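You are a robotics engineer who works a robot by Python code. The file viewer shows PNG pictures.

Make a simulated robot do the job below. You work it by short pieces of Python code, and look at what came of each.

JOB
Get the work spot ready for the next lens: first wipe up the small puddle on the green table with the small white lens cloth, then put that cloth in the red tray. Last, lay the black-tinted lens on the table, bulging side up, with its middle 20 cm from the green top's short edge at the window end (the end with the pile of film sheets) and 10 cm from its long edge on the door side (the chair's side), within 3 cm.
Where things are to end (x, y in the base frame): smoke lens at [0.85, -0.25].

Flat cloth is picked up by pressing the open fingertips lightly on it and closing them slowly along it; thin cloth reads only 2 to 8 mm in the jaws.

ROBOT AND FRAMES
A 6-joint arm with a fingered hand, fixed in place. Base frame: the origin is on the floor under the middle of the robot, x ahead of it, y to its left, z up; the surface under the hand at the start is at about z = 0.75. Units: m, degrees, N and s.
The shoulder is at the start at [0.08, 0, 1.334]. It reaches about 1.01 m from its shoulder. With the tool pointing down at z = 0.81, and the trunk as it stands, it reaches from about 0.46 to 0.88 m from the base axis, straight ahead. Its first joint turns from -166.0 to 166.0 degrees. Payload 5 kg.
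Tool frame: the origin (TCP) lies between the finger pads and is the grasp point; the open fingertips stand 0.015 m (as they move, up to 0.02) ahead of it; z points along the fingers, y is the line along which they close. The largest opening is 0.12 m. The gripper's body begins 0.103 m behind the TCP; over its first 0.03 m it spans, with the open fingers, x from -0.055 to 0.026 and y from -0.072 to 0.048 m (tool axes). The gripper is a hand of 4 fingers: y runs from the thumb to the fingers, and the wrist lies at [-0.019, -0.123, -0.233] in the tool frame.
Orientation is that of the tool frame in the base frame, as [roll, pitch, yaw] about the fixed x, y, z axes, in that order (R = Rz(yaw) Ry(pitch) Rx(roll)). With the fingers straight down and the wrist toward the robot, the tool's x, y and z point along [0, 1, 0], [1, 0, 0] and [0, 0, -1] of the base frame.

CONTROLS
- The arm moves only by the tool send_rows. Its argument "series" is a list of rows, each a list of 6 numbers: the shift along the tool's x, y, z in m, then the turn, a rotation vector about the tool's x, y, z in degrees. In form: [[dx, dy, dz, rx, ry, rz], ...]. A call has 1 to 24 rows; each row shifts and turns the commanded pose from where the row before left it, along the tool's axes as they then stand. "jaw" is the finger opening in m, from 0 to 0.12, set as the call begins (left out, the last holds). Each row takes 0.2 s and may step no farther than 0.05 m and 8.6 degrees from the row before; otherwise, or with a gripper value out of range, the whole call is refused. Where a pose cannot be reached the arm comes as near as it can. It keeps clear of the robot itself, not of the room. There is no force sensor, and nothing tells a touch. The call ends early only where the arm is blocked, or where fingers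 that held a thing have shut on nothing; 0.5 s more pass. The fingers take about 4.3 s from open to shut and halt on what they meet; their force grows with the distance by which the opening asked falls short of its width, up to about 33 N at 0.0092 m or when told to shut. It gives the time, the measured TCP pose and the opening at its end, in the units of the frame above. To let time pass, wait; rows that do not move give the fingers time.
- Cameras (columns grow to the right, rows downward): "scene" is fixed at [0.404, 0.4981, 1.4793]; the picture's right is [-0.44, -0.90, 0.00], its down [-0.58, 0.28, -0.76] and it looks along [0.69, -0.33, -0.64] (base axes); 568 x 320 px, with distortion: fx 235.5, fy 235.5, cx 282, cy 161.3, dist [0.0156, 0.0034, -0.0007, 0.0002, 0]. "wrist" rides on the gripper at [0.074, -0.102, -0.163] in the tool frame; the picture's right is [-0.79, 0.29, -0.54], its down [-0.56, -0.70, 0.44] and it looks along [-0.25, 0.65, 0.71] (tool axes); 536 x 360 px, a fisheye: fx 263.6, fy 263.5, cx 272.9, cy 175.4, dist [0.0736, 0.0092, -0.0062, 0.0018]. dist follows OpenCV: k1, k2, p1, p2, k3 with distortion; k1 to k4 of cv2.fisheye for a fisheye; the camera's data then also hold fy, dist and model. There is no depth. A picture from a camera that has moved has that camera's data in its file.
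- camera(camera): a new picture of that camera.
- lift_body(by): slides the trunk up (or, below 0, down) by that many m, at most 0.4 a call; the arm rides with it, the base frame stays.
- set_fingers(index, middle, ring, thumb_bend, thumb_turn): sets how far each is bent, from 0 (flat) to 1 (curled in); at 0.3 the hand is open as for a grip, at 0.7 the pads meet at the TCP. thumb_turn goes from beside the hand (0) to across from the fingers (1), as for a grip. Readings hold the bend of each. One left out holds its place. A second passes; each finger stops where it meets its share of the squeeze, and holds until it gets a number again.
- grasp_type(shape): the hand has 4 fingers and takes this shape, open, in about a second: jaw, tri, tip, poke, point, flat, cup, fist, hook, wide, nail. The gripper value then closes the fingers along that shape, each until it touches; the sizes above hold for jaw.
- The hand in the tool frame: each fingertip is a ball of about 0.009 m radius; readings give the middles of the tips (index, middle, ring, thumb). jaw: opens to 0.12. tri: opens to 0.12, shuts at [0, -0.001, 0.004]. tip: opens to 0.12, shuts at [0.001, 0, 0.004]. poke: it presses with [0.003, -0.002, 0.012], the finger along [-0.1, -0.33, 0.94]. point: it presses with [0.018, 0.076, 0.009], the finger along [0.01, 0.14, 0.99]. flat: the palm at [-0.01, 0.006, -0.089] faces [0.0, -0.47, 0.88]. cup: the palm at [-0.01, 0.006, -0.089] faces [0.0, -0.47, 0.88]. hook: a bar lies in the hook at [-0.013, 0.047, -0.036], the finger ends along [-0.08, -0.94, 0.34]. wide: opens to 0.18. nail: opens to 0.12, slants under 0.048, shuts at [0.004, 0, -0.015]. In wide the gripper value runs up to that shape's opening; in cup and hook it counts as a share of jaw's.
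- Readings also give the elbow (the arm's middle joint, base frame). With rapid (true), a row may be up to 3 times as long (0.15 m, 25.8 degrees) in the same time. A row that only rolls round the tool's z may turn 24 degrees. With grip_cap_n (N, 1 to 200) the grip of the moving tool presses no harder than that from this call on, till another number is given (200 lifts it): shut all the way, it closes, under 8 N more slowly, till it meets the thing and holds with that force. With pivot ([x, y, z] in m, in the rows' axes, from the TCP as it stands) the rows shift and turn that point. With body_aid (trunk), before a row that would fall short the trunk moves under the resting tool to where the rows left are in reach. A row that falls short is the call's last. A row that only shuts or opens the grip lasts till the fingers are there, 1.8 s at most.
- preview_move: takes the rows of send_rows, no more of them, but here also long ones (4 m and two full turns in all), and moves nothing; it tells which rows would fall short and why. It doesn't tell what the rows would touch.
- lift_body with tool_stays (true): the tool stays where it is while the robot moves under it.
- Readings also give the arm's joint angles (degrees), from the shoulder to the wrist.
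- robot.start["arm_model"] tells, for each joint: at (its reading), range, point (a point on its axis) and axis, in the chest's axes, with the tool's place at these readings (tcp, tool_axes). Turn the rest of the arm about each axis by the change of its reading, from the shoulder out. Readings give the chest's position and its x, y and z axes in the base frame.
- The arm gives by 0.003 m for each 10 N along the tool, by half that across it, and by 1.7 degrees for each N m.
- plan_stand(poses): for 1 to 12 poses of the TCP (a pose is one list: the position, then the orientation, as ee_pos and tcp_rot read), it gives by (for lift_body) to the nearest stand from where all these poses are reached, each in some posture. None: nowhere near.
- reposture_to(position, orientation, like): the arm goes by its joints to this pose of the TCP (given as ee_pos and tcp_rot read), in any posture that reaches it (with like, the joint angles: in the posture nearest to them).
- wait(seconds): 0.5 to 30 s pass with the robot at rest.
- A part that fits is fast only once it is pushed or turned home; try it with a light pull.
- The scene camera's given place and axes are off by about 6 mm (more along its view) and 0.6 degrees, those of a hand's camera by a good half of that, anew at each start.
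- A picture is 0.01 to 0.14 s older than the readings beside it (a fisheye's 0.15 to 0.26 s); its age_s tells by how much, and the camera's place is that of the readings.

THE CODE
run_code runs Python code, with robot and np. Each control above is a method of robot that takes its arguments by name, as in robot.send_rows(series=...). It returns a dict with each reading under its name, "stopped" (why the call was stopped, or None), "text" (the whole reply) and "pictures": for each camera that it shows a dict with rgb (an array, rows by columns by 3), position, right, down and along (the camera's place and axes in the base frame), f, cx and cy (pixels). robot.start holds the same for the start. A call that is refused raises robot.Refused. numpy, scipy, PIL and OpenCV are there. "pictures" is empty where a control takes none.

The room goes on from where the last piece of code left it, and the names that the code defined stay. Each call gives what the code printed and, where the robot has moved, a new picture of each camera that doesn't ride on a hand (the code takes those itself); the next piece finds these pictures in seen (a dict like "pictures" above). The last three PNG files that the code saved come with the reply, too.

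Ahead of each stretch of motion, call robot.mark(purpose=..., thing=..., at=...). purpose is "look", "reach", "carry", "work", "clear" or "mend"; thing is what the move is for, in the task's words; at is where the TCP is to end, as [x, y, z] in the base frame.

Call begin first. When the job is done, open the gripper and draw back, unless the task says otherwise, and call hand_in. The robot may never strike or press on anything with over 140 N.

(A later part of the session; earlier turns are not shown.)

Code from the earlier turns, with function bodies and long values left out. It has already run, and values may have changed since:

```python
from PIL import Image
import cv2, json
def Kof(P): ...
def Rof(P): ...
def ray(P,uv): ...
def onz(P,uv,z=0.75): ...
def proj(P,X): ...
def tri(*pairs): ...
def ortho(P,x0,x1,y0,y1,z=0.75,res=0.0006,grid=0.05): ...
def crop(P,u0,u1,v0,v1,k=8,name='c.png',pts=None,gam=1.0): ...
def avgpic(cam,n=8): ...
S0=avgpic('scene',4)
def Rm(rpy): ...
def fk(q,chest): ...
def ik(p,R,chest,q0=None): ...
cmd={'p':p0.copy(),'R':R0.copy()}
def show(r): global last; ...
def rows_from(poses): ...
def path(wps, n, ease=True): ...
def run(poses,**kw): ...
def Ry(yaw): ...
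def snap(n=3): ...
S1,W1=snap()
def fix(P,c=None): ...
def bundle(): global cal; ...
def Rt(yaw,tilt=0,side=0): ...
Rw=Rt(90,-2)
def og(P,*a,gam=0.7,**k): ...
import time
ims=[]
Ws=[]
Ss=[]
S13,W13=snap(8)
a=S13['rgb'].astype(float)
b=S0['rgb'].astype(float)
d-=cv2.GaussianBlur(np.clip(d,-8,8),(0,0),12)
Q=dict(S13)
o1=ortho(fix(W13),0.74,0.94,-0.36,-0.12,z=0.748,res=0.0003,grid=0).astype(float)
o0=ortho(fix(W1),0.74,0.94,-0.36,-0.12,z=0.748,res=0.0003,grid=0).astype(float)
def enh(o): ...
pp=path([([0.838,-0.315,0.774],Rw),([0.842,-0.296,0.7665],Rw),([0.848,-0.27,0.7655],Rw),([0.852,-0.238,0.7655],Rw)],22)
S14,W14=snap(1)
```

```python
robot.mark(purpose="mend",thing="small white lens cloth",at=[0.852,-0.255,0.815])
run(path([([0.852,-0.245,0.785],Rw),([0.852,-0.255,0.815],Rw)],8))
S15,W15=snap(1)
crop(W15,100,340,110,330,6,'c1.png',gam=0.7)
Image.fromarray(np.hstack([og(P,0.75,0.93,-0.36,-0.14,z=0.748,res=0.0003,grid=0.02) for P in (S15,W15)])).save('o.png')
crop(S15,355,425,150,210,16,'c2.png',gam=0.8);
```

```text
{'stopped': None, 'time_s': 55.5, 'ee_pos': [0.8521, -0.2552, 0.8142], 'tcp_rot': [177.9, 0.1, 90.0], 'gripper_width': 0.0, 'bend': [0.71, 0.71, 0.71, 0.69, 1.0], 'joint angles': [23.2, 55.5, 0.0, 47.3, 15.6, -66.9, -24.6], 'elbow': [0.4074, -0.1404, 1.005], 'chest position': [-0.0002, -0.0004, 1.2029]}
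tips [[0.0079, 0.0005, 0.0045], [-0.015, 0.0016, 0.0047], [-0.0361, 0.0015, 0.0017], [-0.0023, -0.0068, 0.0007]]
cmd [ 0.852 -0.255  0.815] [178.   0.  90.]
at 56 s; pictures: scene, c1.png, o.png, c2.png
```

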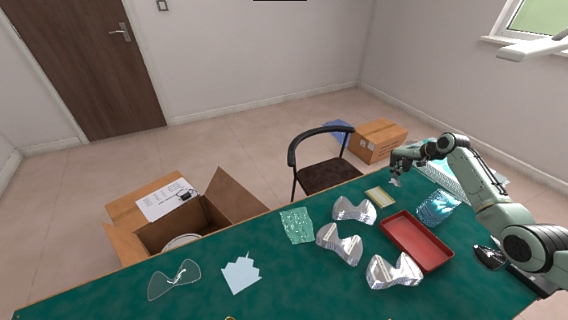

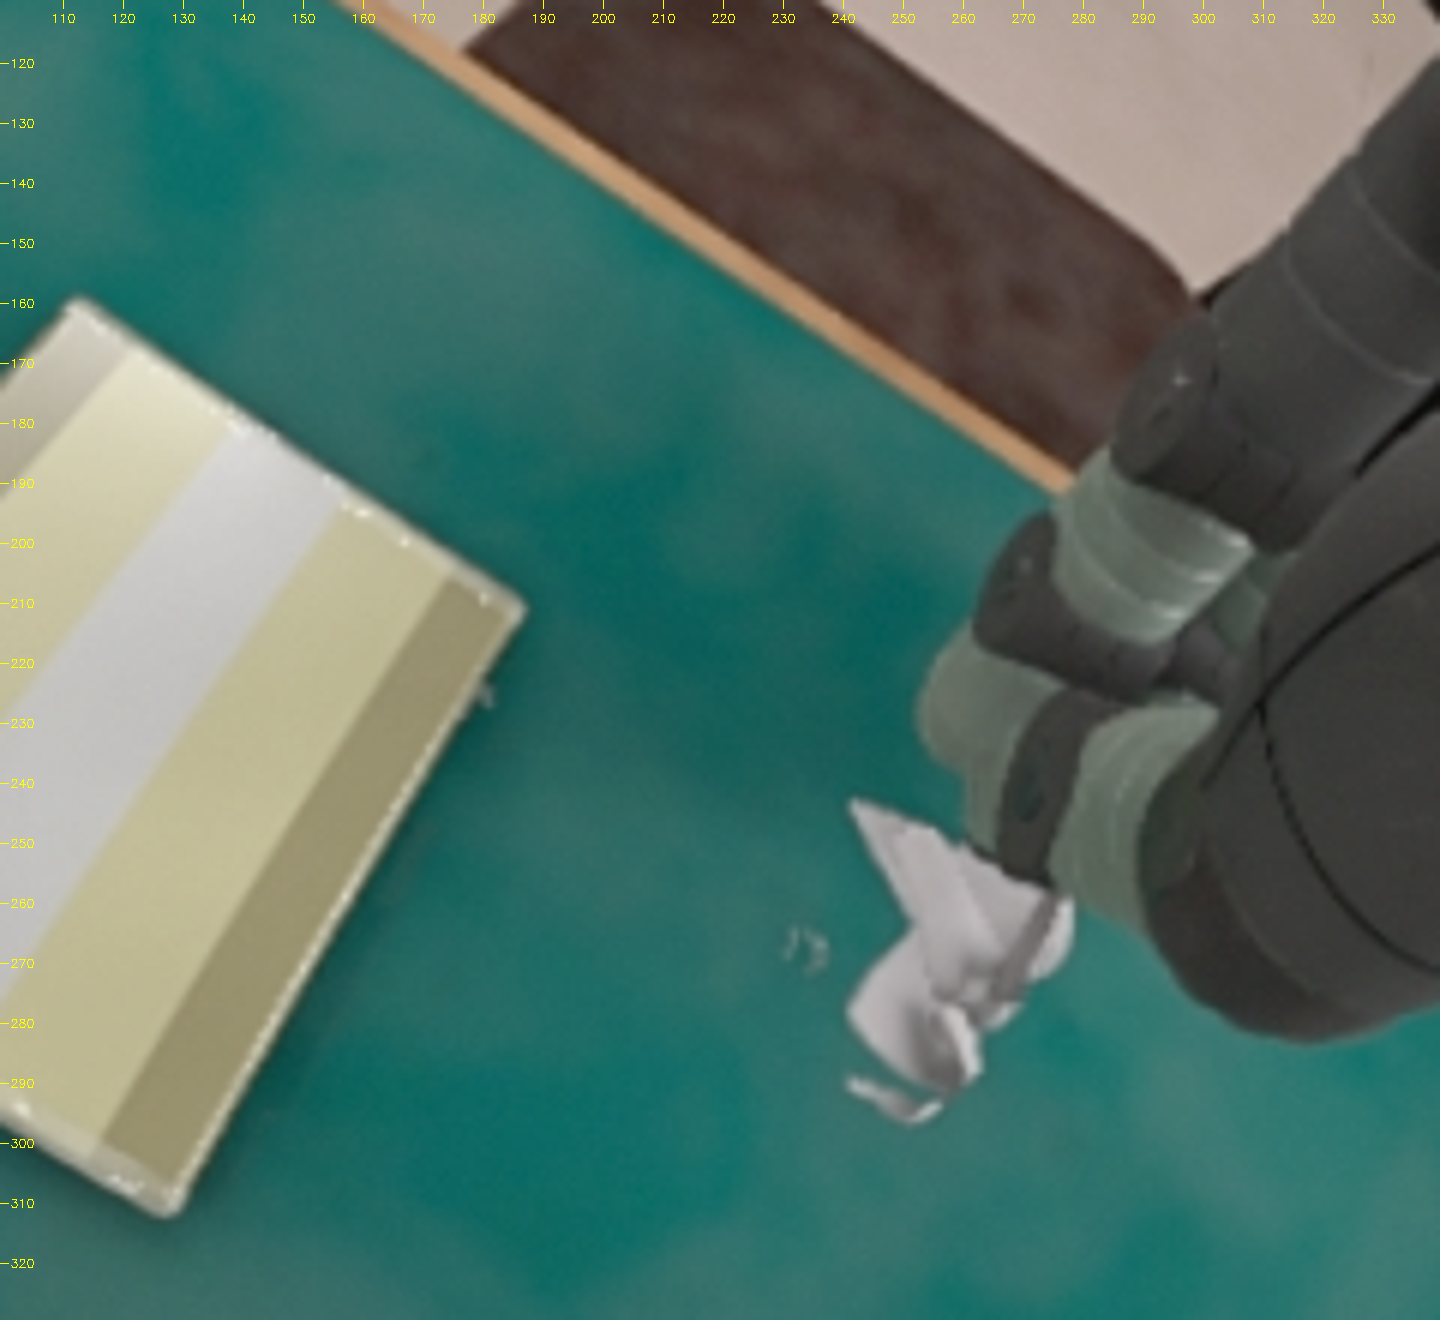

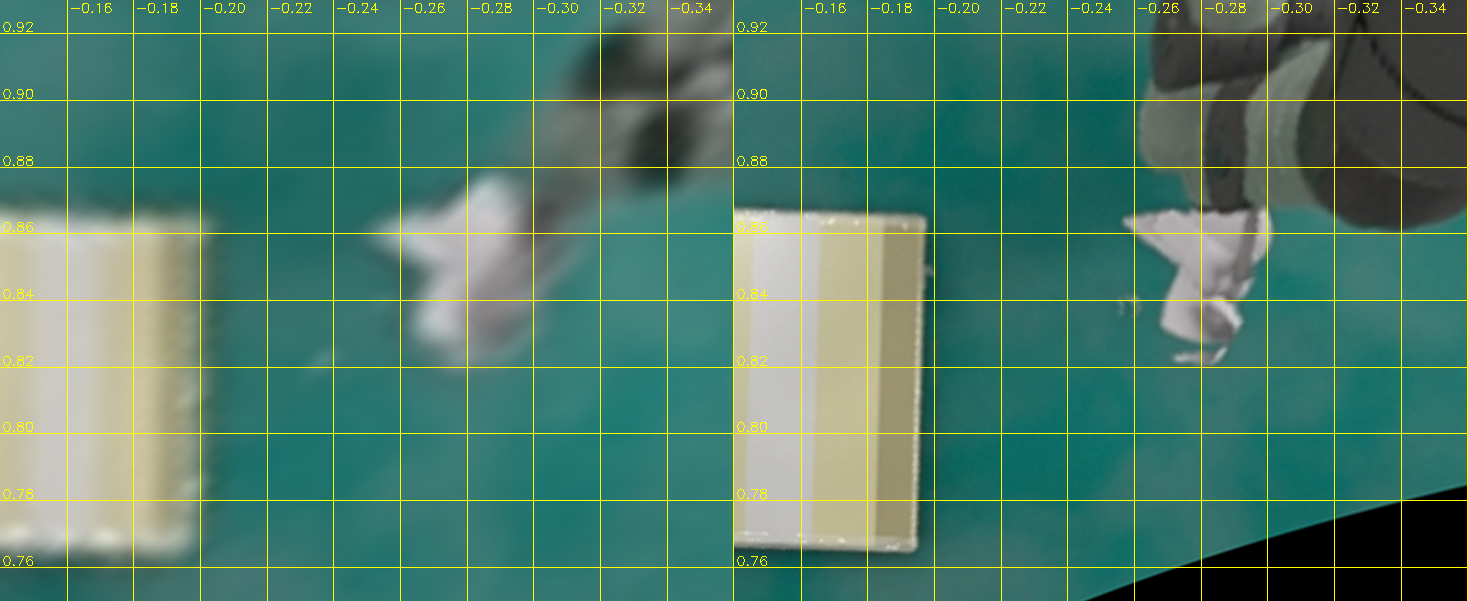

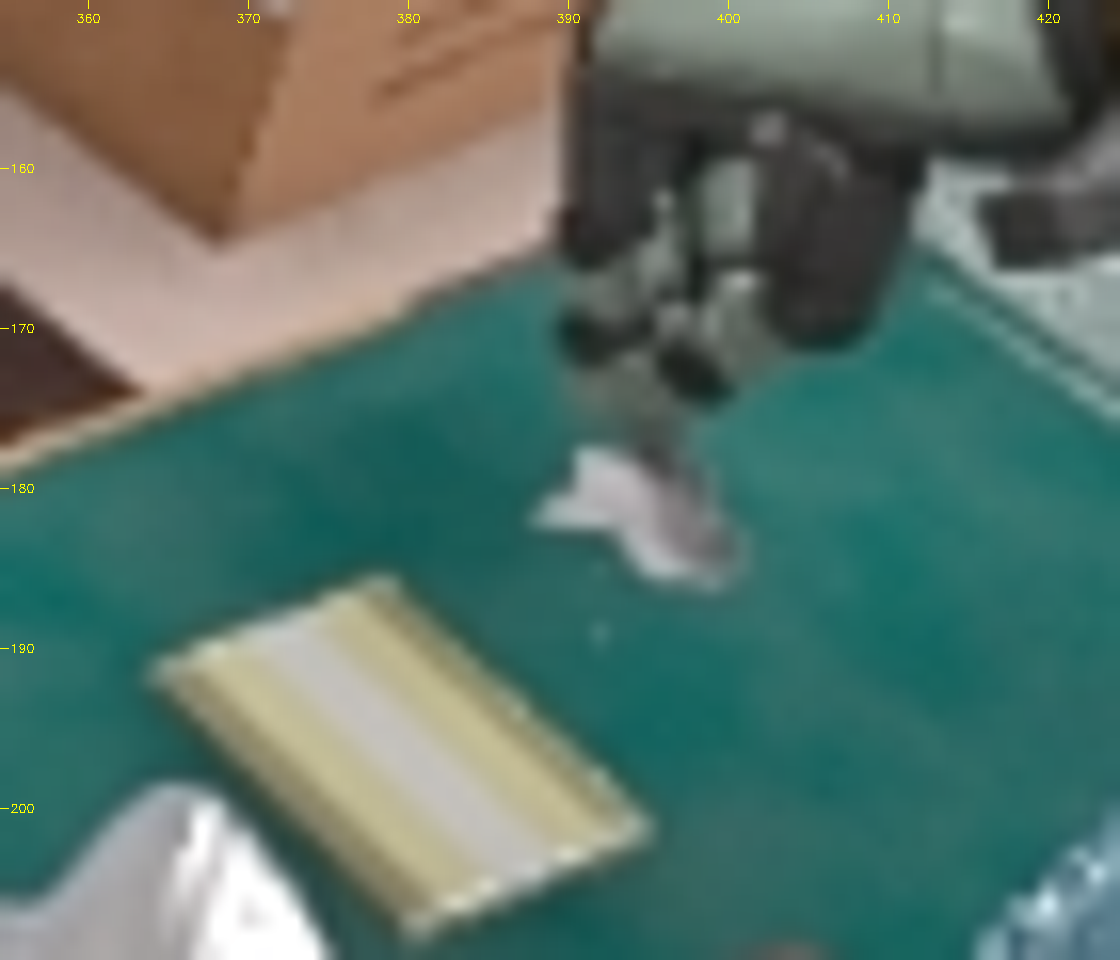

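```python
robot.mark(purpose="work",thing="small puddle",at=[0.846,-0.185,0.790])
run(path([([0.858,-0.232,0.797],Rw),([0.858,-0.20,0.790],Rw),([0.846,-0.183,0.790],Rw)],16))
S16,W16=snap(1)
crop(W16,140,380,130,350,6,'c1.png',gam=0.7)
Image.fromarray(np.hstack([og(P,0.75,0.93,-0.36,-0.14,z=0.748,res=0.0003,grid=0.02) for P in (S16,W16)])).save('o.png')
crop(S16,355,425,150,210,16,'c2.png',gam=0.8);
```

```text
{'stopped': None, 'time_s': 59.3, 'ee_pos': [0.8455, -0.1818, 0.7889], 'tcp_rot': [177.9, 0.1, 90.0], 'gripper_width': 0.0, 'bend': [0.71, 0.71, 0.71, 0.69, 1.0], 'joint angles': [17.6, 48.0, 0.0, 58.0, 11.8, -68.7, -18.1], 'elbow': [0.3932, -0.0992, 0.959], 'chest position': [-0.0002, -0.0006, 1.2029]}
tips [[0.0079, 0.0005, 0.0045], [-0.015, 0.0016, 0.0047], [-0.0361, 0.0015, 0.0017], [-0.0023, -0.0068, 0.0007]]
cmd [ 0.846 -0.183  0.79 ] [178.   0.  90.]
at 59 s; pictures: scene, c1.png, o.png, c2.png
```

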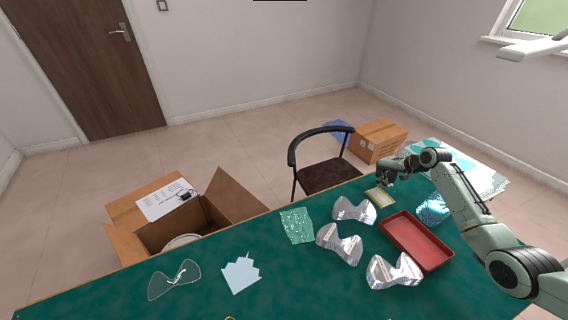

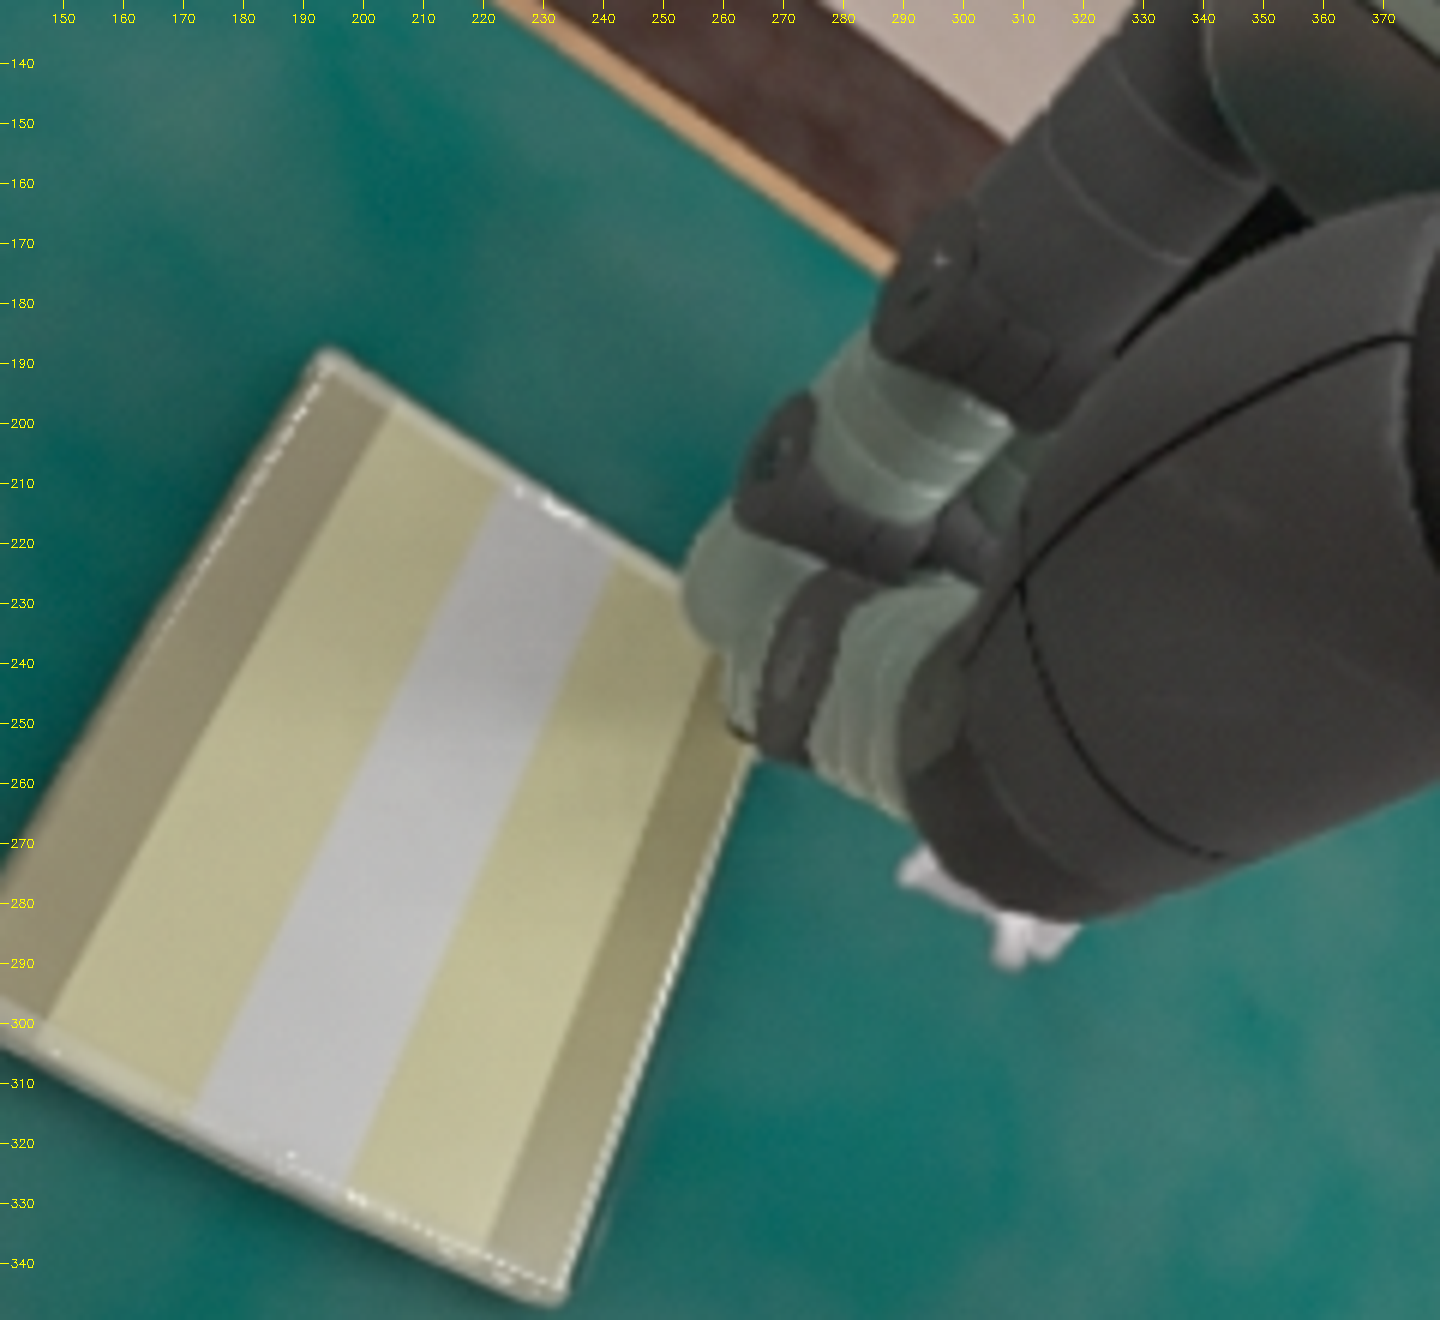

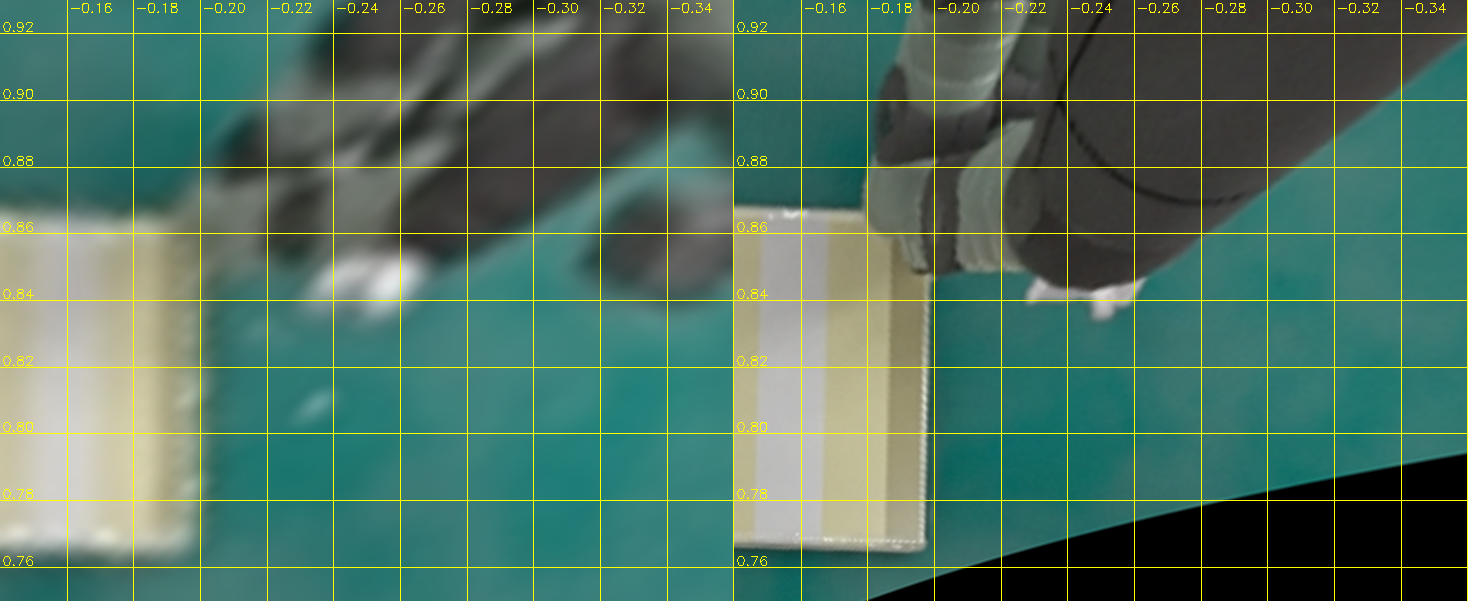

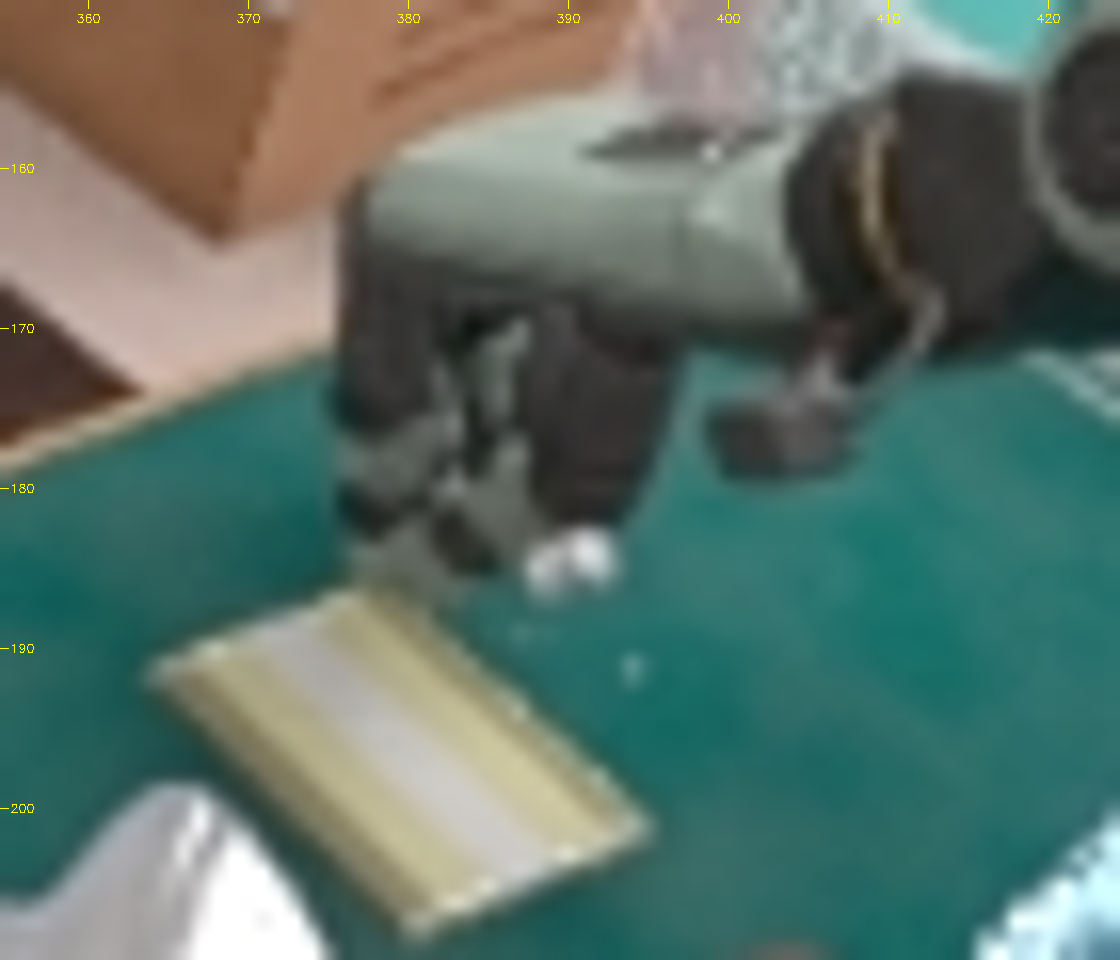

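```python
robot.mark(purpose="work",thing="small puddle",at=[0.782,-0.20,0.855])
run(path([([0.815,-0.182,0.790],Rw),([0.782,-0.192,0.792],Rw),([0.778,-0.20,0.82],Rw),([0.782,-0.20,0.855],Rw)],22))
S17,W17=snap(1)
crop(W17,140,380,130,350,6,'c1.png',gam=0.7)
Image.fromarray(np.hstack([og(P,0.75,0.93,-0.36,-0.14,z=0.748,res=0.0003,grid=0.02) for P in (S17,W17)])).save('o.png')
crop(S17,365,445,150,210,16,'c2.png',gam=0.8);
```

```text
{'stopped': None, 'time_s': 64.3, 'ee_pos': [0.7821, -0.1994, 0.8539], 'tcp_rot': [177.9, 0.0, 90.0], 'gripper_width': 0.0, 'bend': [0.71, 0.71, 0.71, 0.7, 1.0], 'joint angles': [21.0, 42.8, 0.0, 80.0, 13.0, -85.6, -17.6], 'elbow': [0.3671, -0.1091, 0.9305], 'chest position': [-0.0002, -0.0004, 1.2029]}
tips [[0.0079, 0.0005, 0.0045], [-0.0151, 0.0017, 0.0043], [-0.0361, 0.0015, 0.0017], [-0.002, -0.0062, 0.0009]]
cmd [ 0.782 -0.2    0.855] [178.   0.  90.]
at 64 s; pictures: scene, c1.png, o.png, c2.png
```

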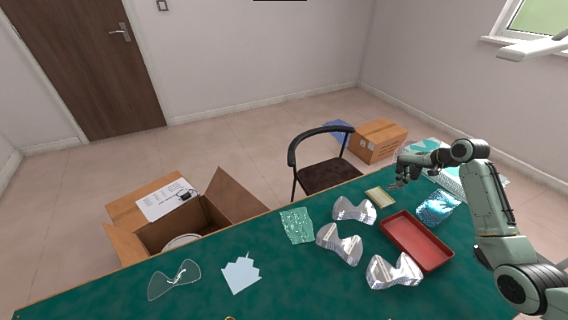

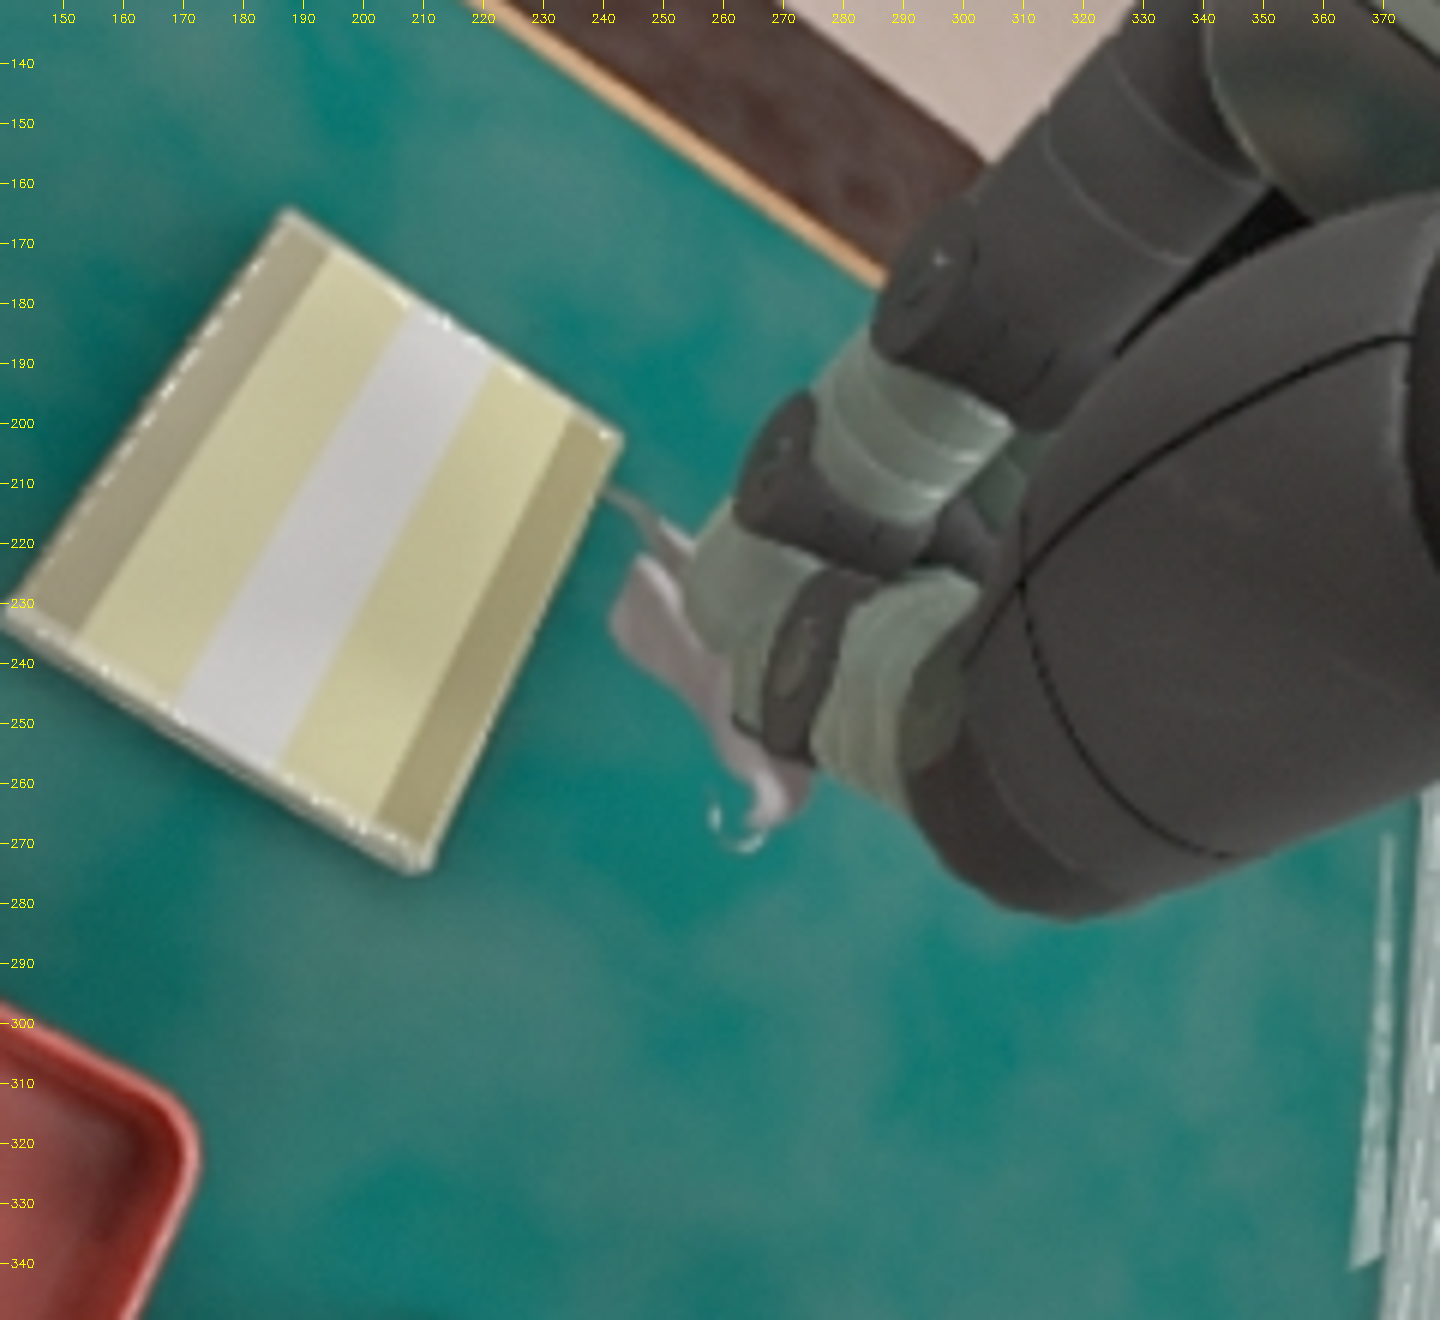

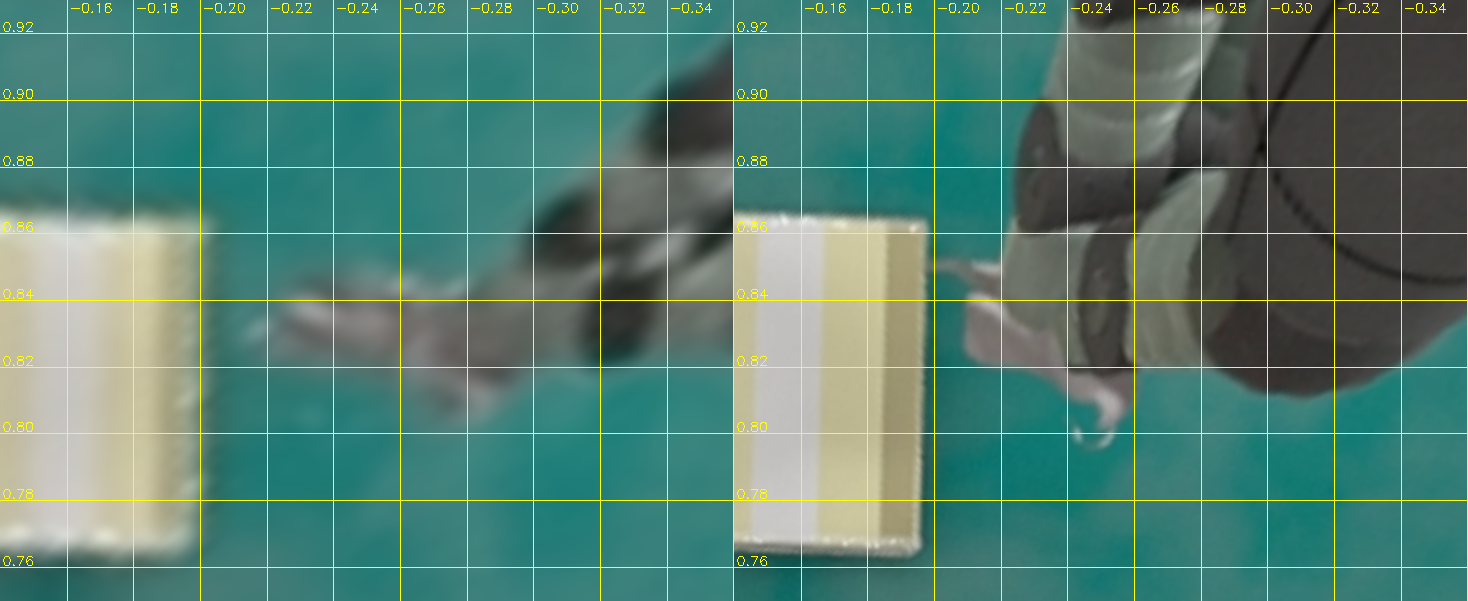

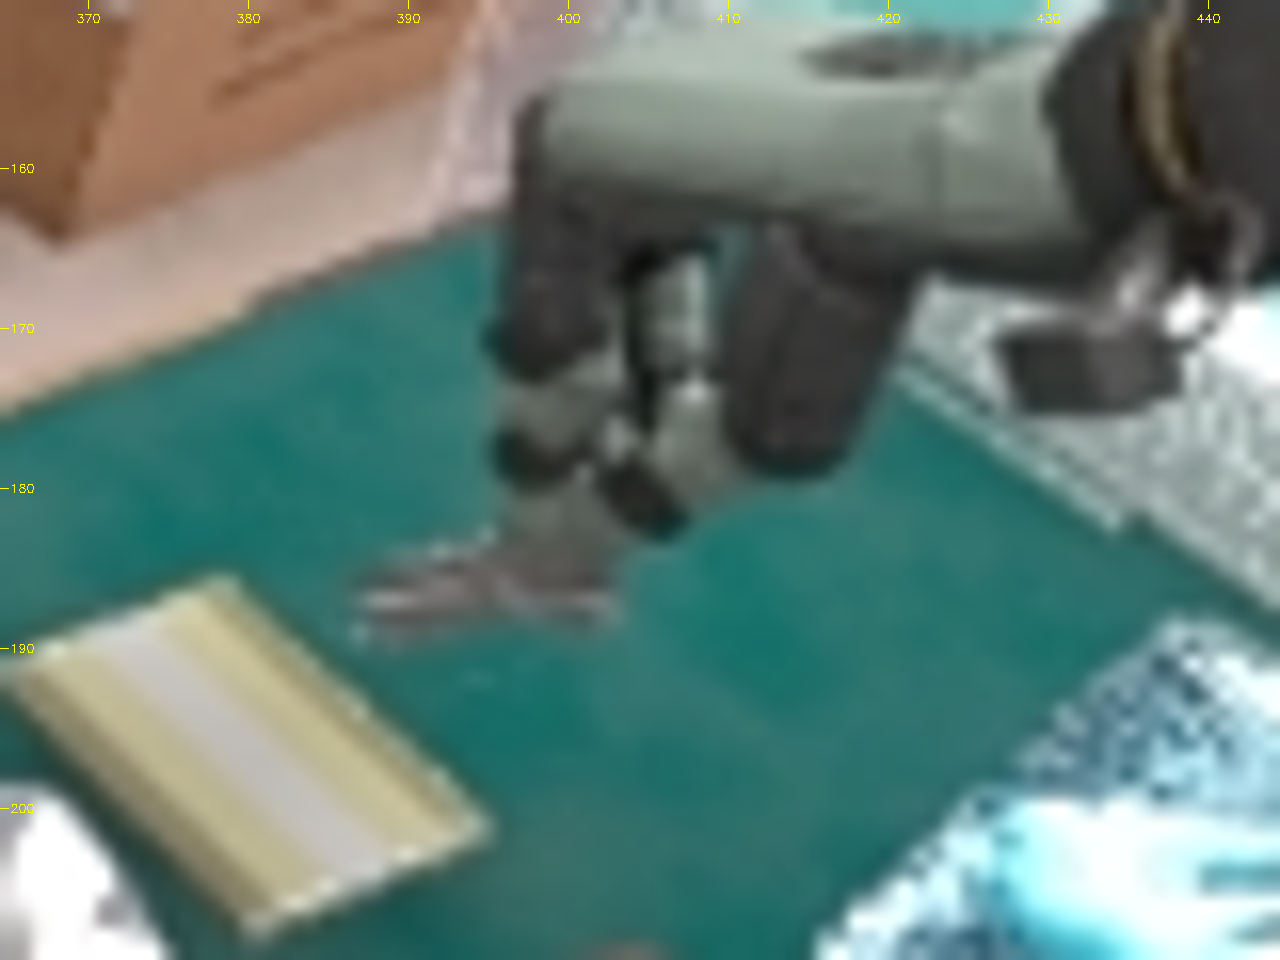

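```python
robot.mark(purpose="carry",thing="small white lens cloth",at=[0.612,-0.108,0.85])
pp=path([([0.745,-0.165,0.882],Rw),([0.665,-0.118,0.88],Rw),([0.612,-0.108,0.85],Rw)],15)
pv=robot.preview_move(series=rows_from(pp))['text']; print(pv)
if 'every row' in pv:
    run(pp)
    S18,W18=snap(4)
    crop(W18,0,536,0,360,3,'w.png',gam=0.8)
    Image.fromarray(np.hstack([og(P,0.75,0.93,-0.36,-0.14,z=0.748,res=0.0003,grid=0) for P in (S18,W18)])).save('o.png')
    crop(S18,350,480,150,270,10,'c2.png',gam=0.8);
```

```text
every row is in reach
fingertips at the last pose, as now bent (base frame): [[0.614, -0.1, 0.846], [0.615, -0.123, 0.845], [0.614, -0.144, 0.849], [0.606, -0.11, 0.849]]
{'stopped': None, 'time_s': 67.9, 'ee_pos': [0.6123, -0.1068, 0.8504], 'tcp_rot': [177.9, 0.0, 90.0], 'gripper_width': 0.0, 'bend': [0.71, 0.71, 0.71, 0.7, 1.0], 'joint angles': [17.6, 20.5, 0.0, 121.2, 11.3, -103.6, -11.1], 'elbow': [0.2519, -0.0512, 0.8353], 'chest position': [-0.0003, -0.0004, 1.2029]}
tips [[0.0079, 0.0005, 0.0045], [-0.0152, 0.0026, 0.0064], [-0.0361, 0.0015, 0.0017], [-0.0028, -0.0057, 0.0009]]
cmd [ 0.612 -0.108  0.85 ] [178.   0.  90.]
at 68 s; pictures: scene, w.png, o.png, c2.png
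```

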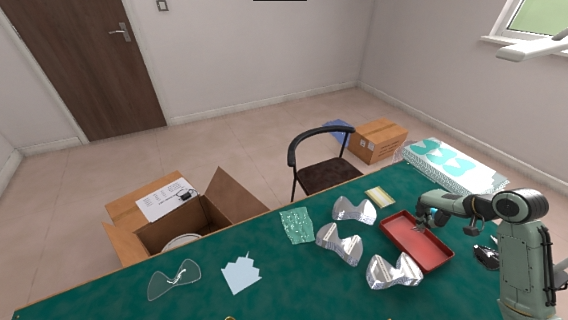

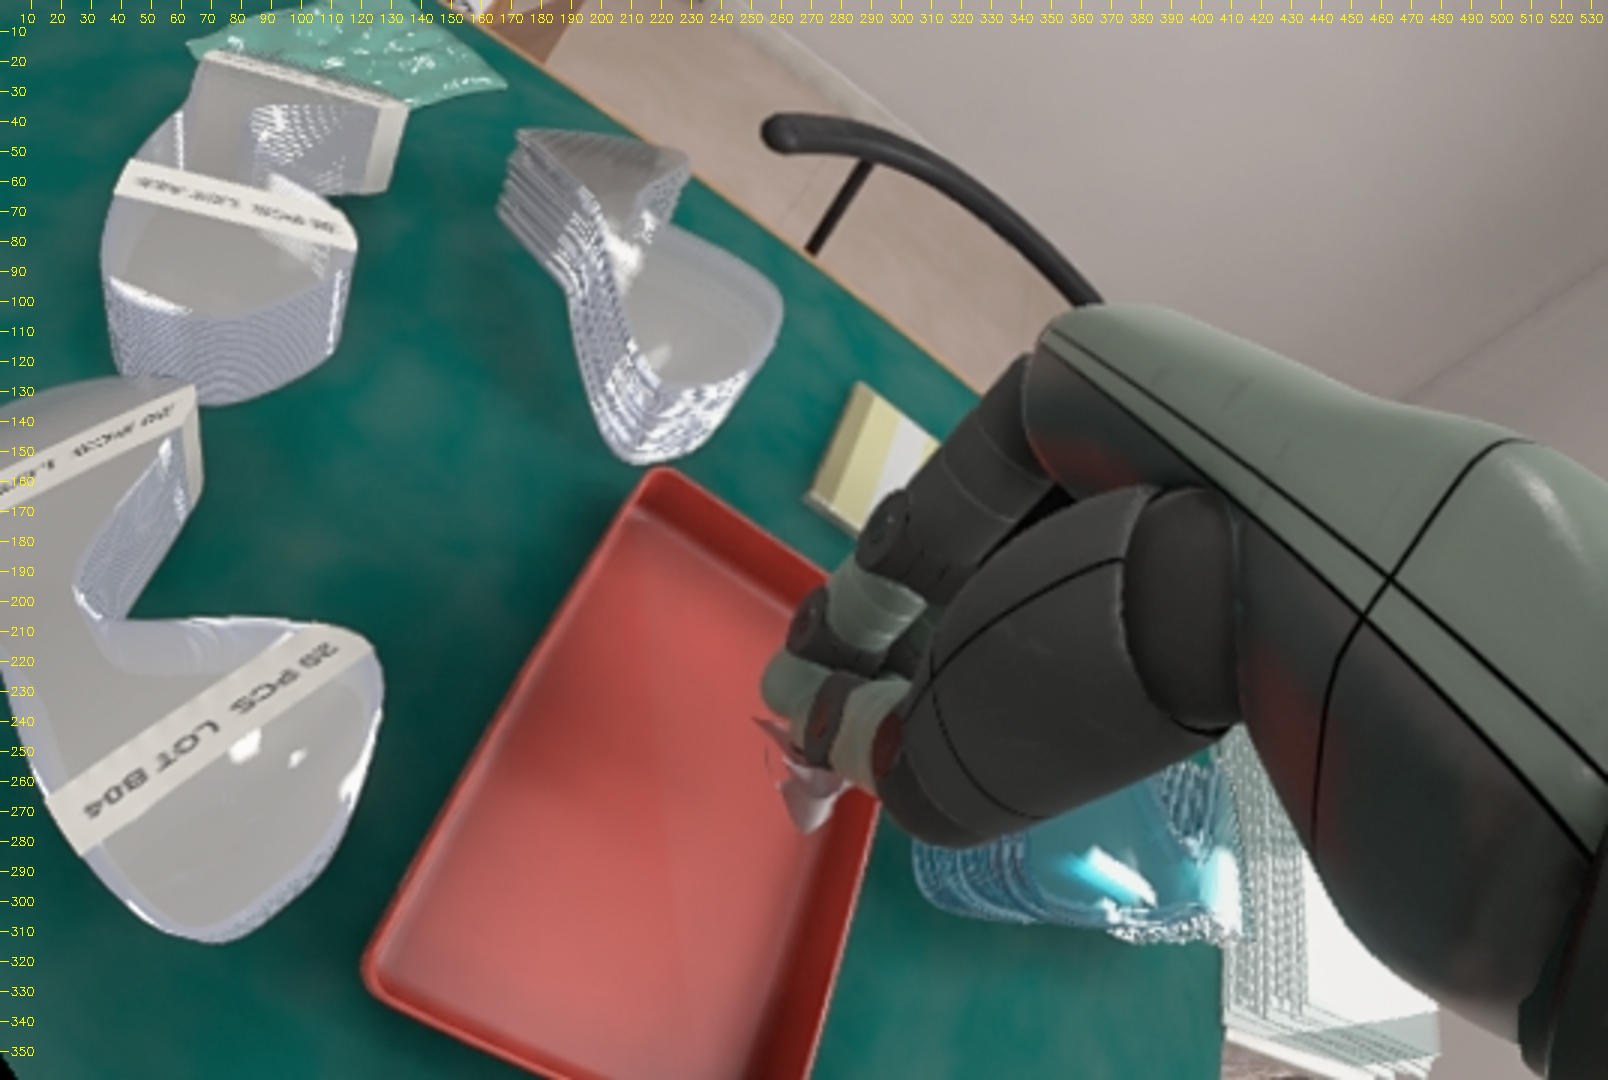

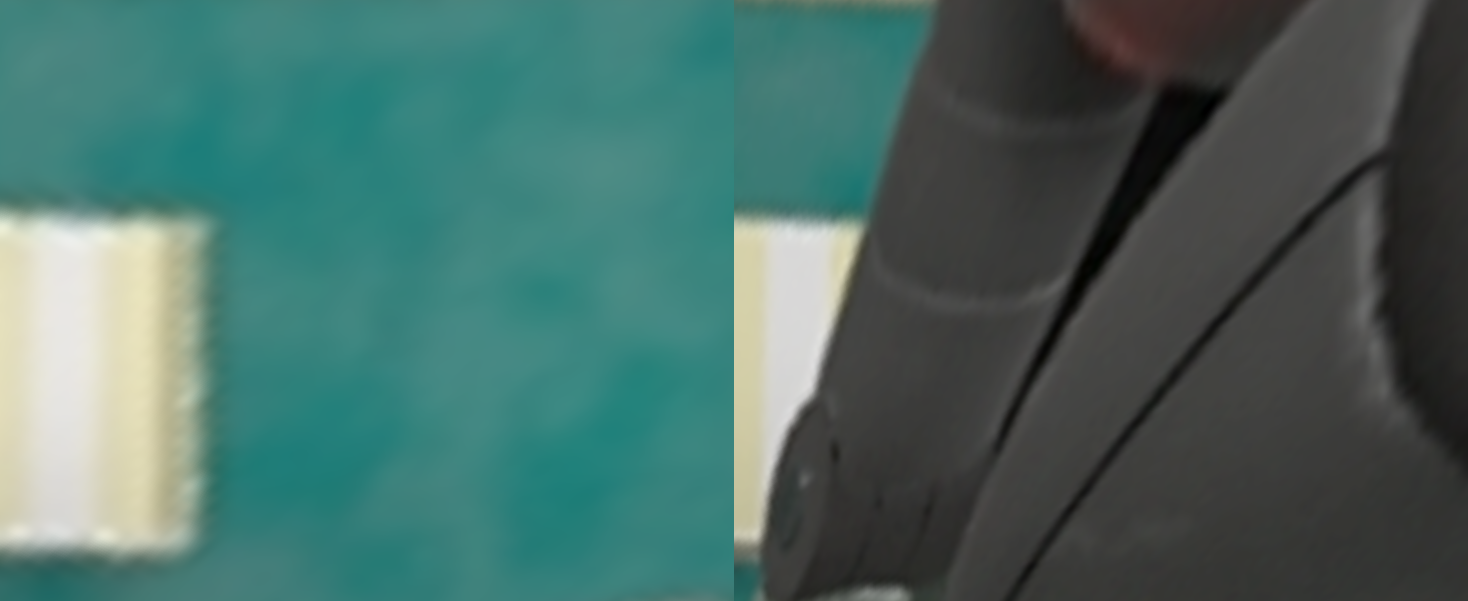

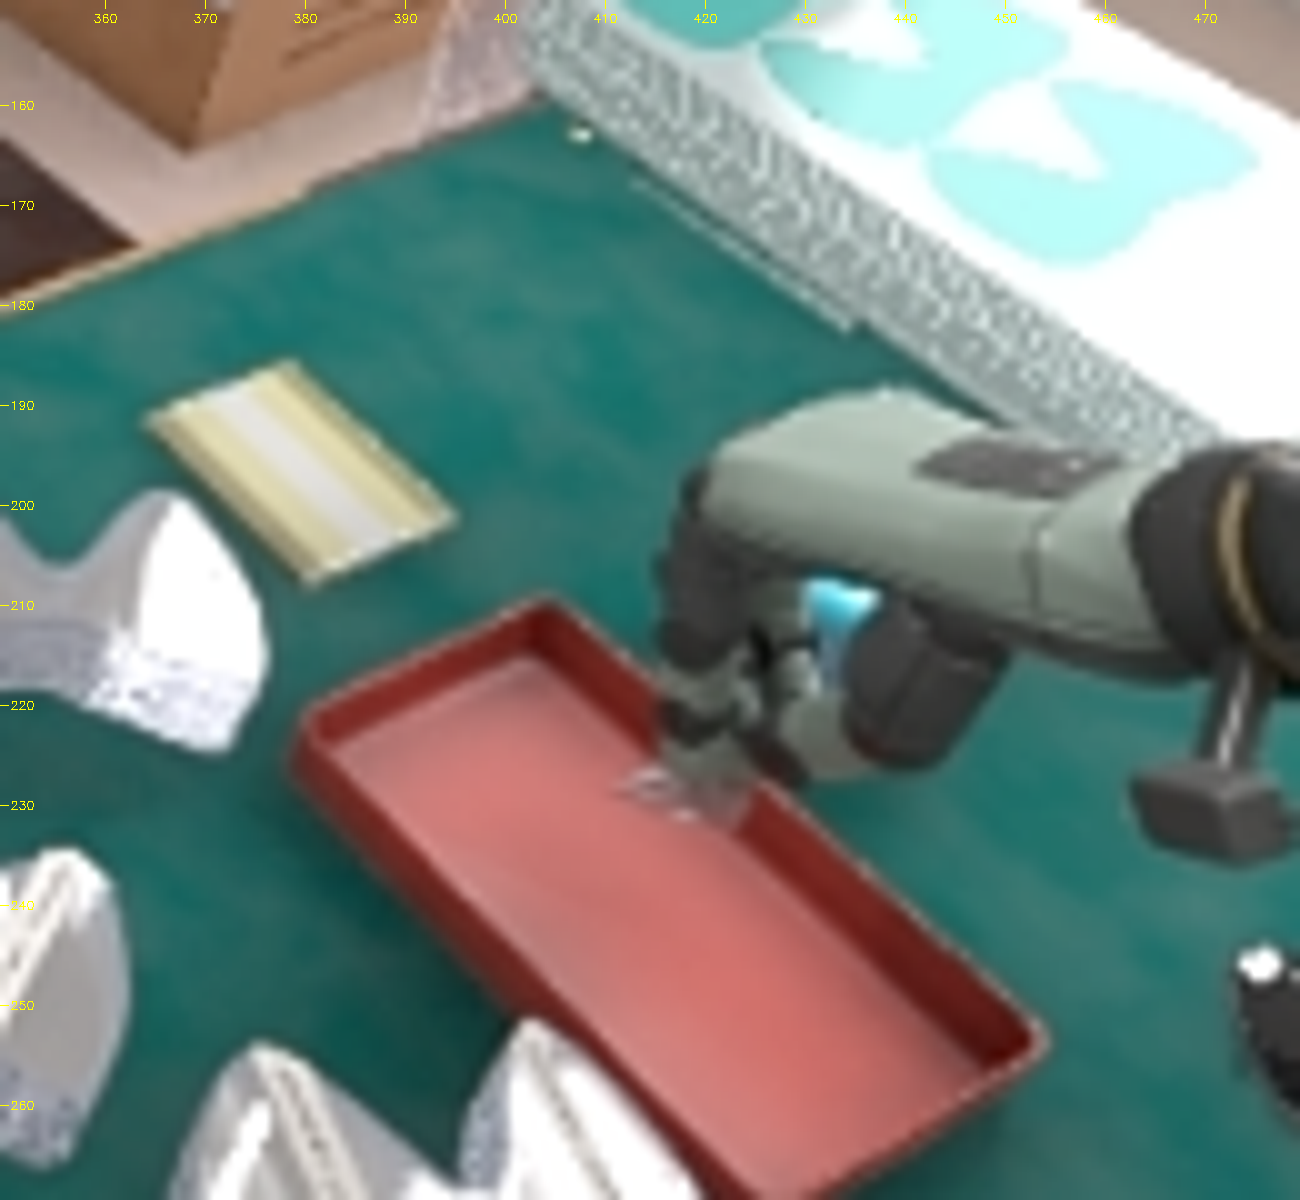

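```python
robot.mark(purpose="carry",thing="small white lens cloth",at=[0.600,-0.103,0.778])
run(path([([0.606,-0.103,0.81],Rw),([0.600,-0.103,0.778],Rw)],8))
robot.mark(purpose="clear",thing="small white lens cloth",at=[0.595,-0.11,0.835])
c=cmd['p'].copy()
pp=[(c.copy(),Rw)]*3+path([([0.595,-0.11,0.835],Rw)],7)
run(pp,jaw=0.06)
S19,W19=snap(2)
crop(W19,100,400,130,360,5,'w.png',gam=0.8)
crop(S19,360,490,170,290,10,'c2.png',gam=0.8);
```

```text
{'stopped': None, 'time_s': 70.3, 'ee_pos': [0.5997, -0.1063, 0.779], 'tcp_rot': [178.1, 0.0, 90.0], 'gripper_width': 0.0, 'bend': [0.71, 0.7, 0.71, 0.7, 1.0], 'joint angles': [17.7, 12.4, 0.0, 118.3, 11.1, -92.9, -13.4], 'elbow': [0.1987, -0.0367, 0.8166], 'chest position': [-0.0002, -0.0005, 1.2029]}
tips [[0.0087, 0.0018, 0.0047], [-0.0093, 0.0053, 0.0075], [-0.0361, 0.0015, 0.0017], [-0.0008, -0.0032, 0.0012]]
cmd [ 0.6   -0.103  0.778] [178.   0.  90.]
{'stopped': None, 'time_s': 73.7, 'ee_pos': [0.5948, -0.1092, 0.8341], 'tcp_rot': [177.8, 0.0, 89.9], 'gripper_width': 0.0598, 'bend': [0.5, 0.5, 0.5, 0.5, 1.0], 'joint angles': [18.5, 17.2, 0.0, 122.8, 11.8, -102.2, -12.0], 'elbow': [0.2275, -0.0472, 0.8265], 'chest position': [-0.0003, -0.0005, 1.2029]}
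tips [[0.0083, 0.0386, 0.0053], [-0.0134, 0.039, 0.0055], [-0.0364, 0.0401, -0.0005], [-0.0001, -0.0403, 0.0041]]
cmd [ 0.595 -0.11   0.835] [178.   0.  90.]
at 74 s; pictures: scene, w.png, c2.png
```

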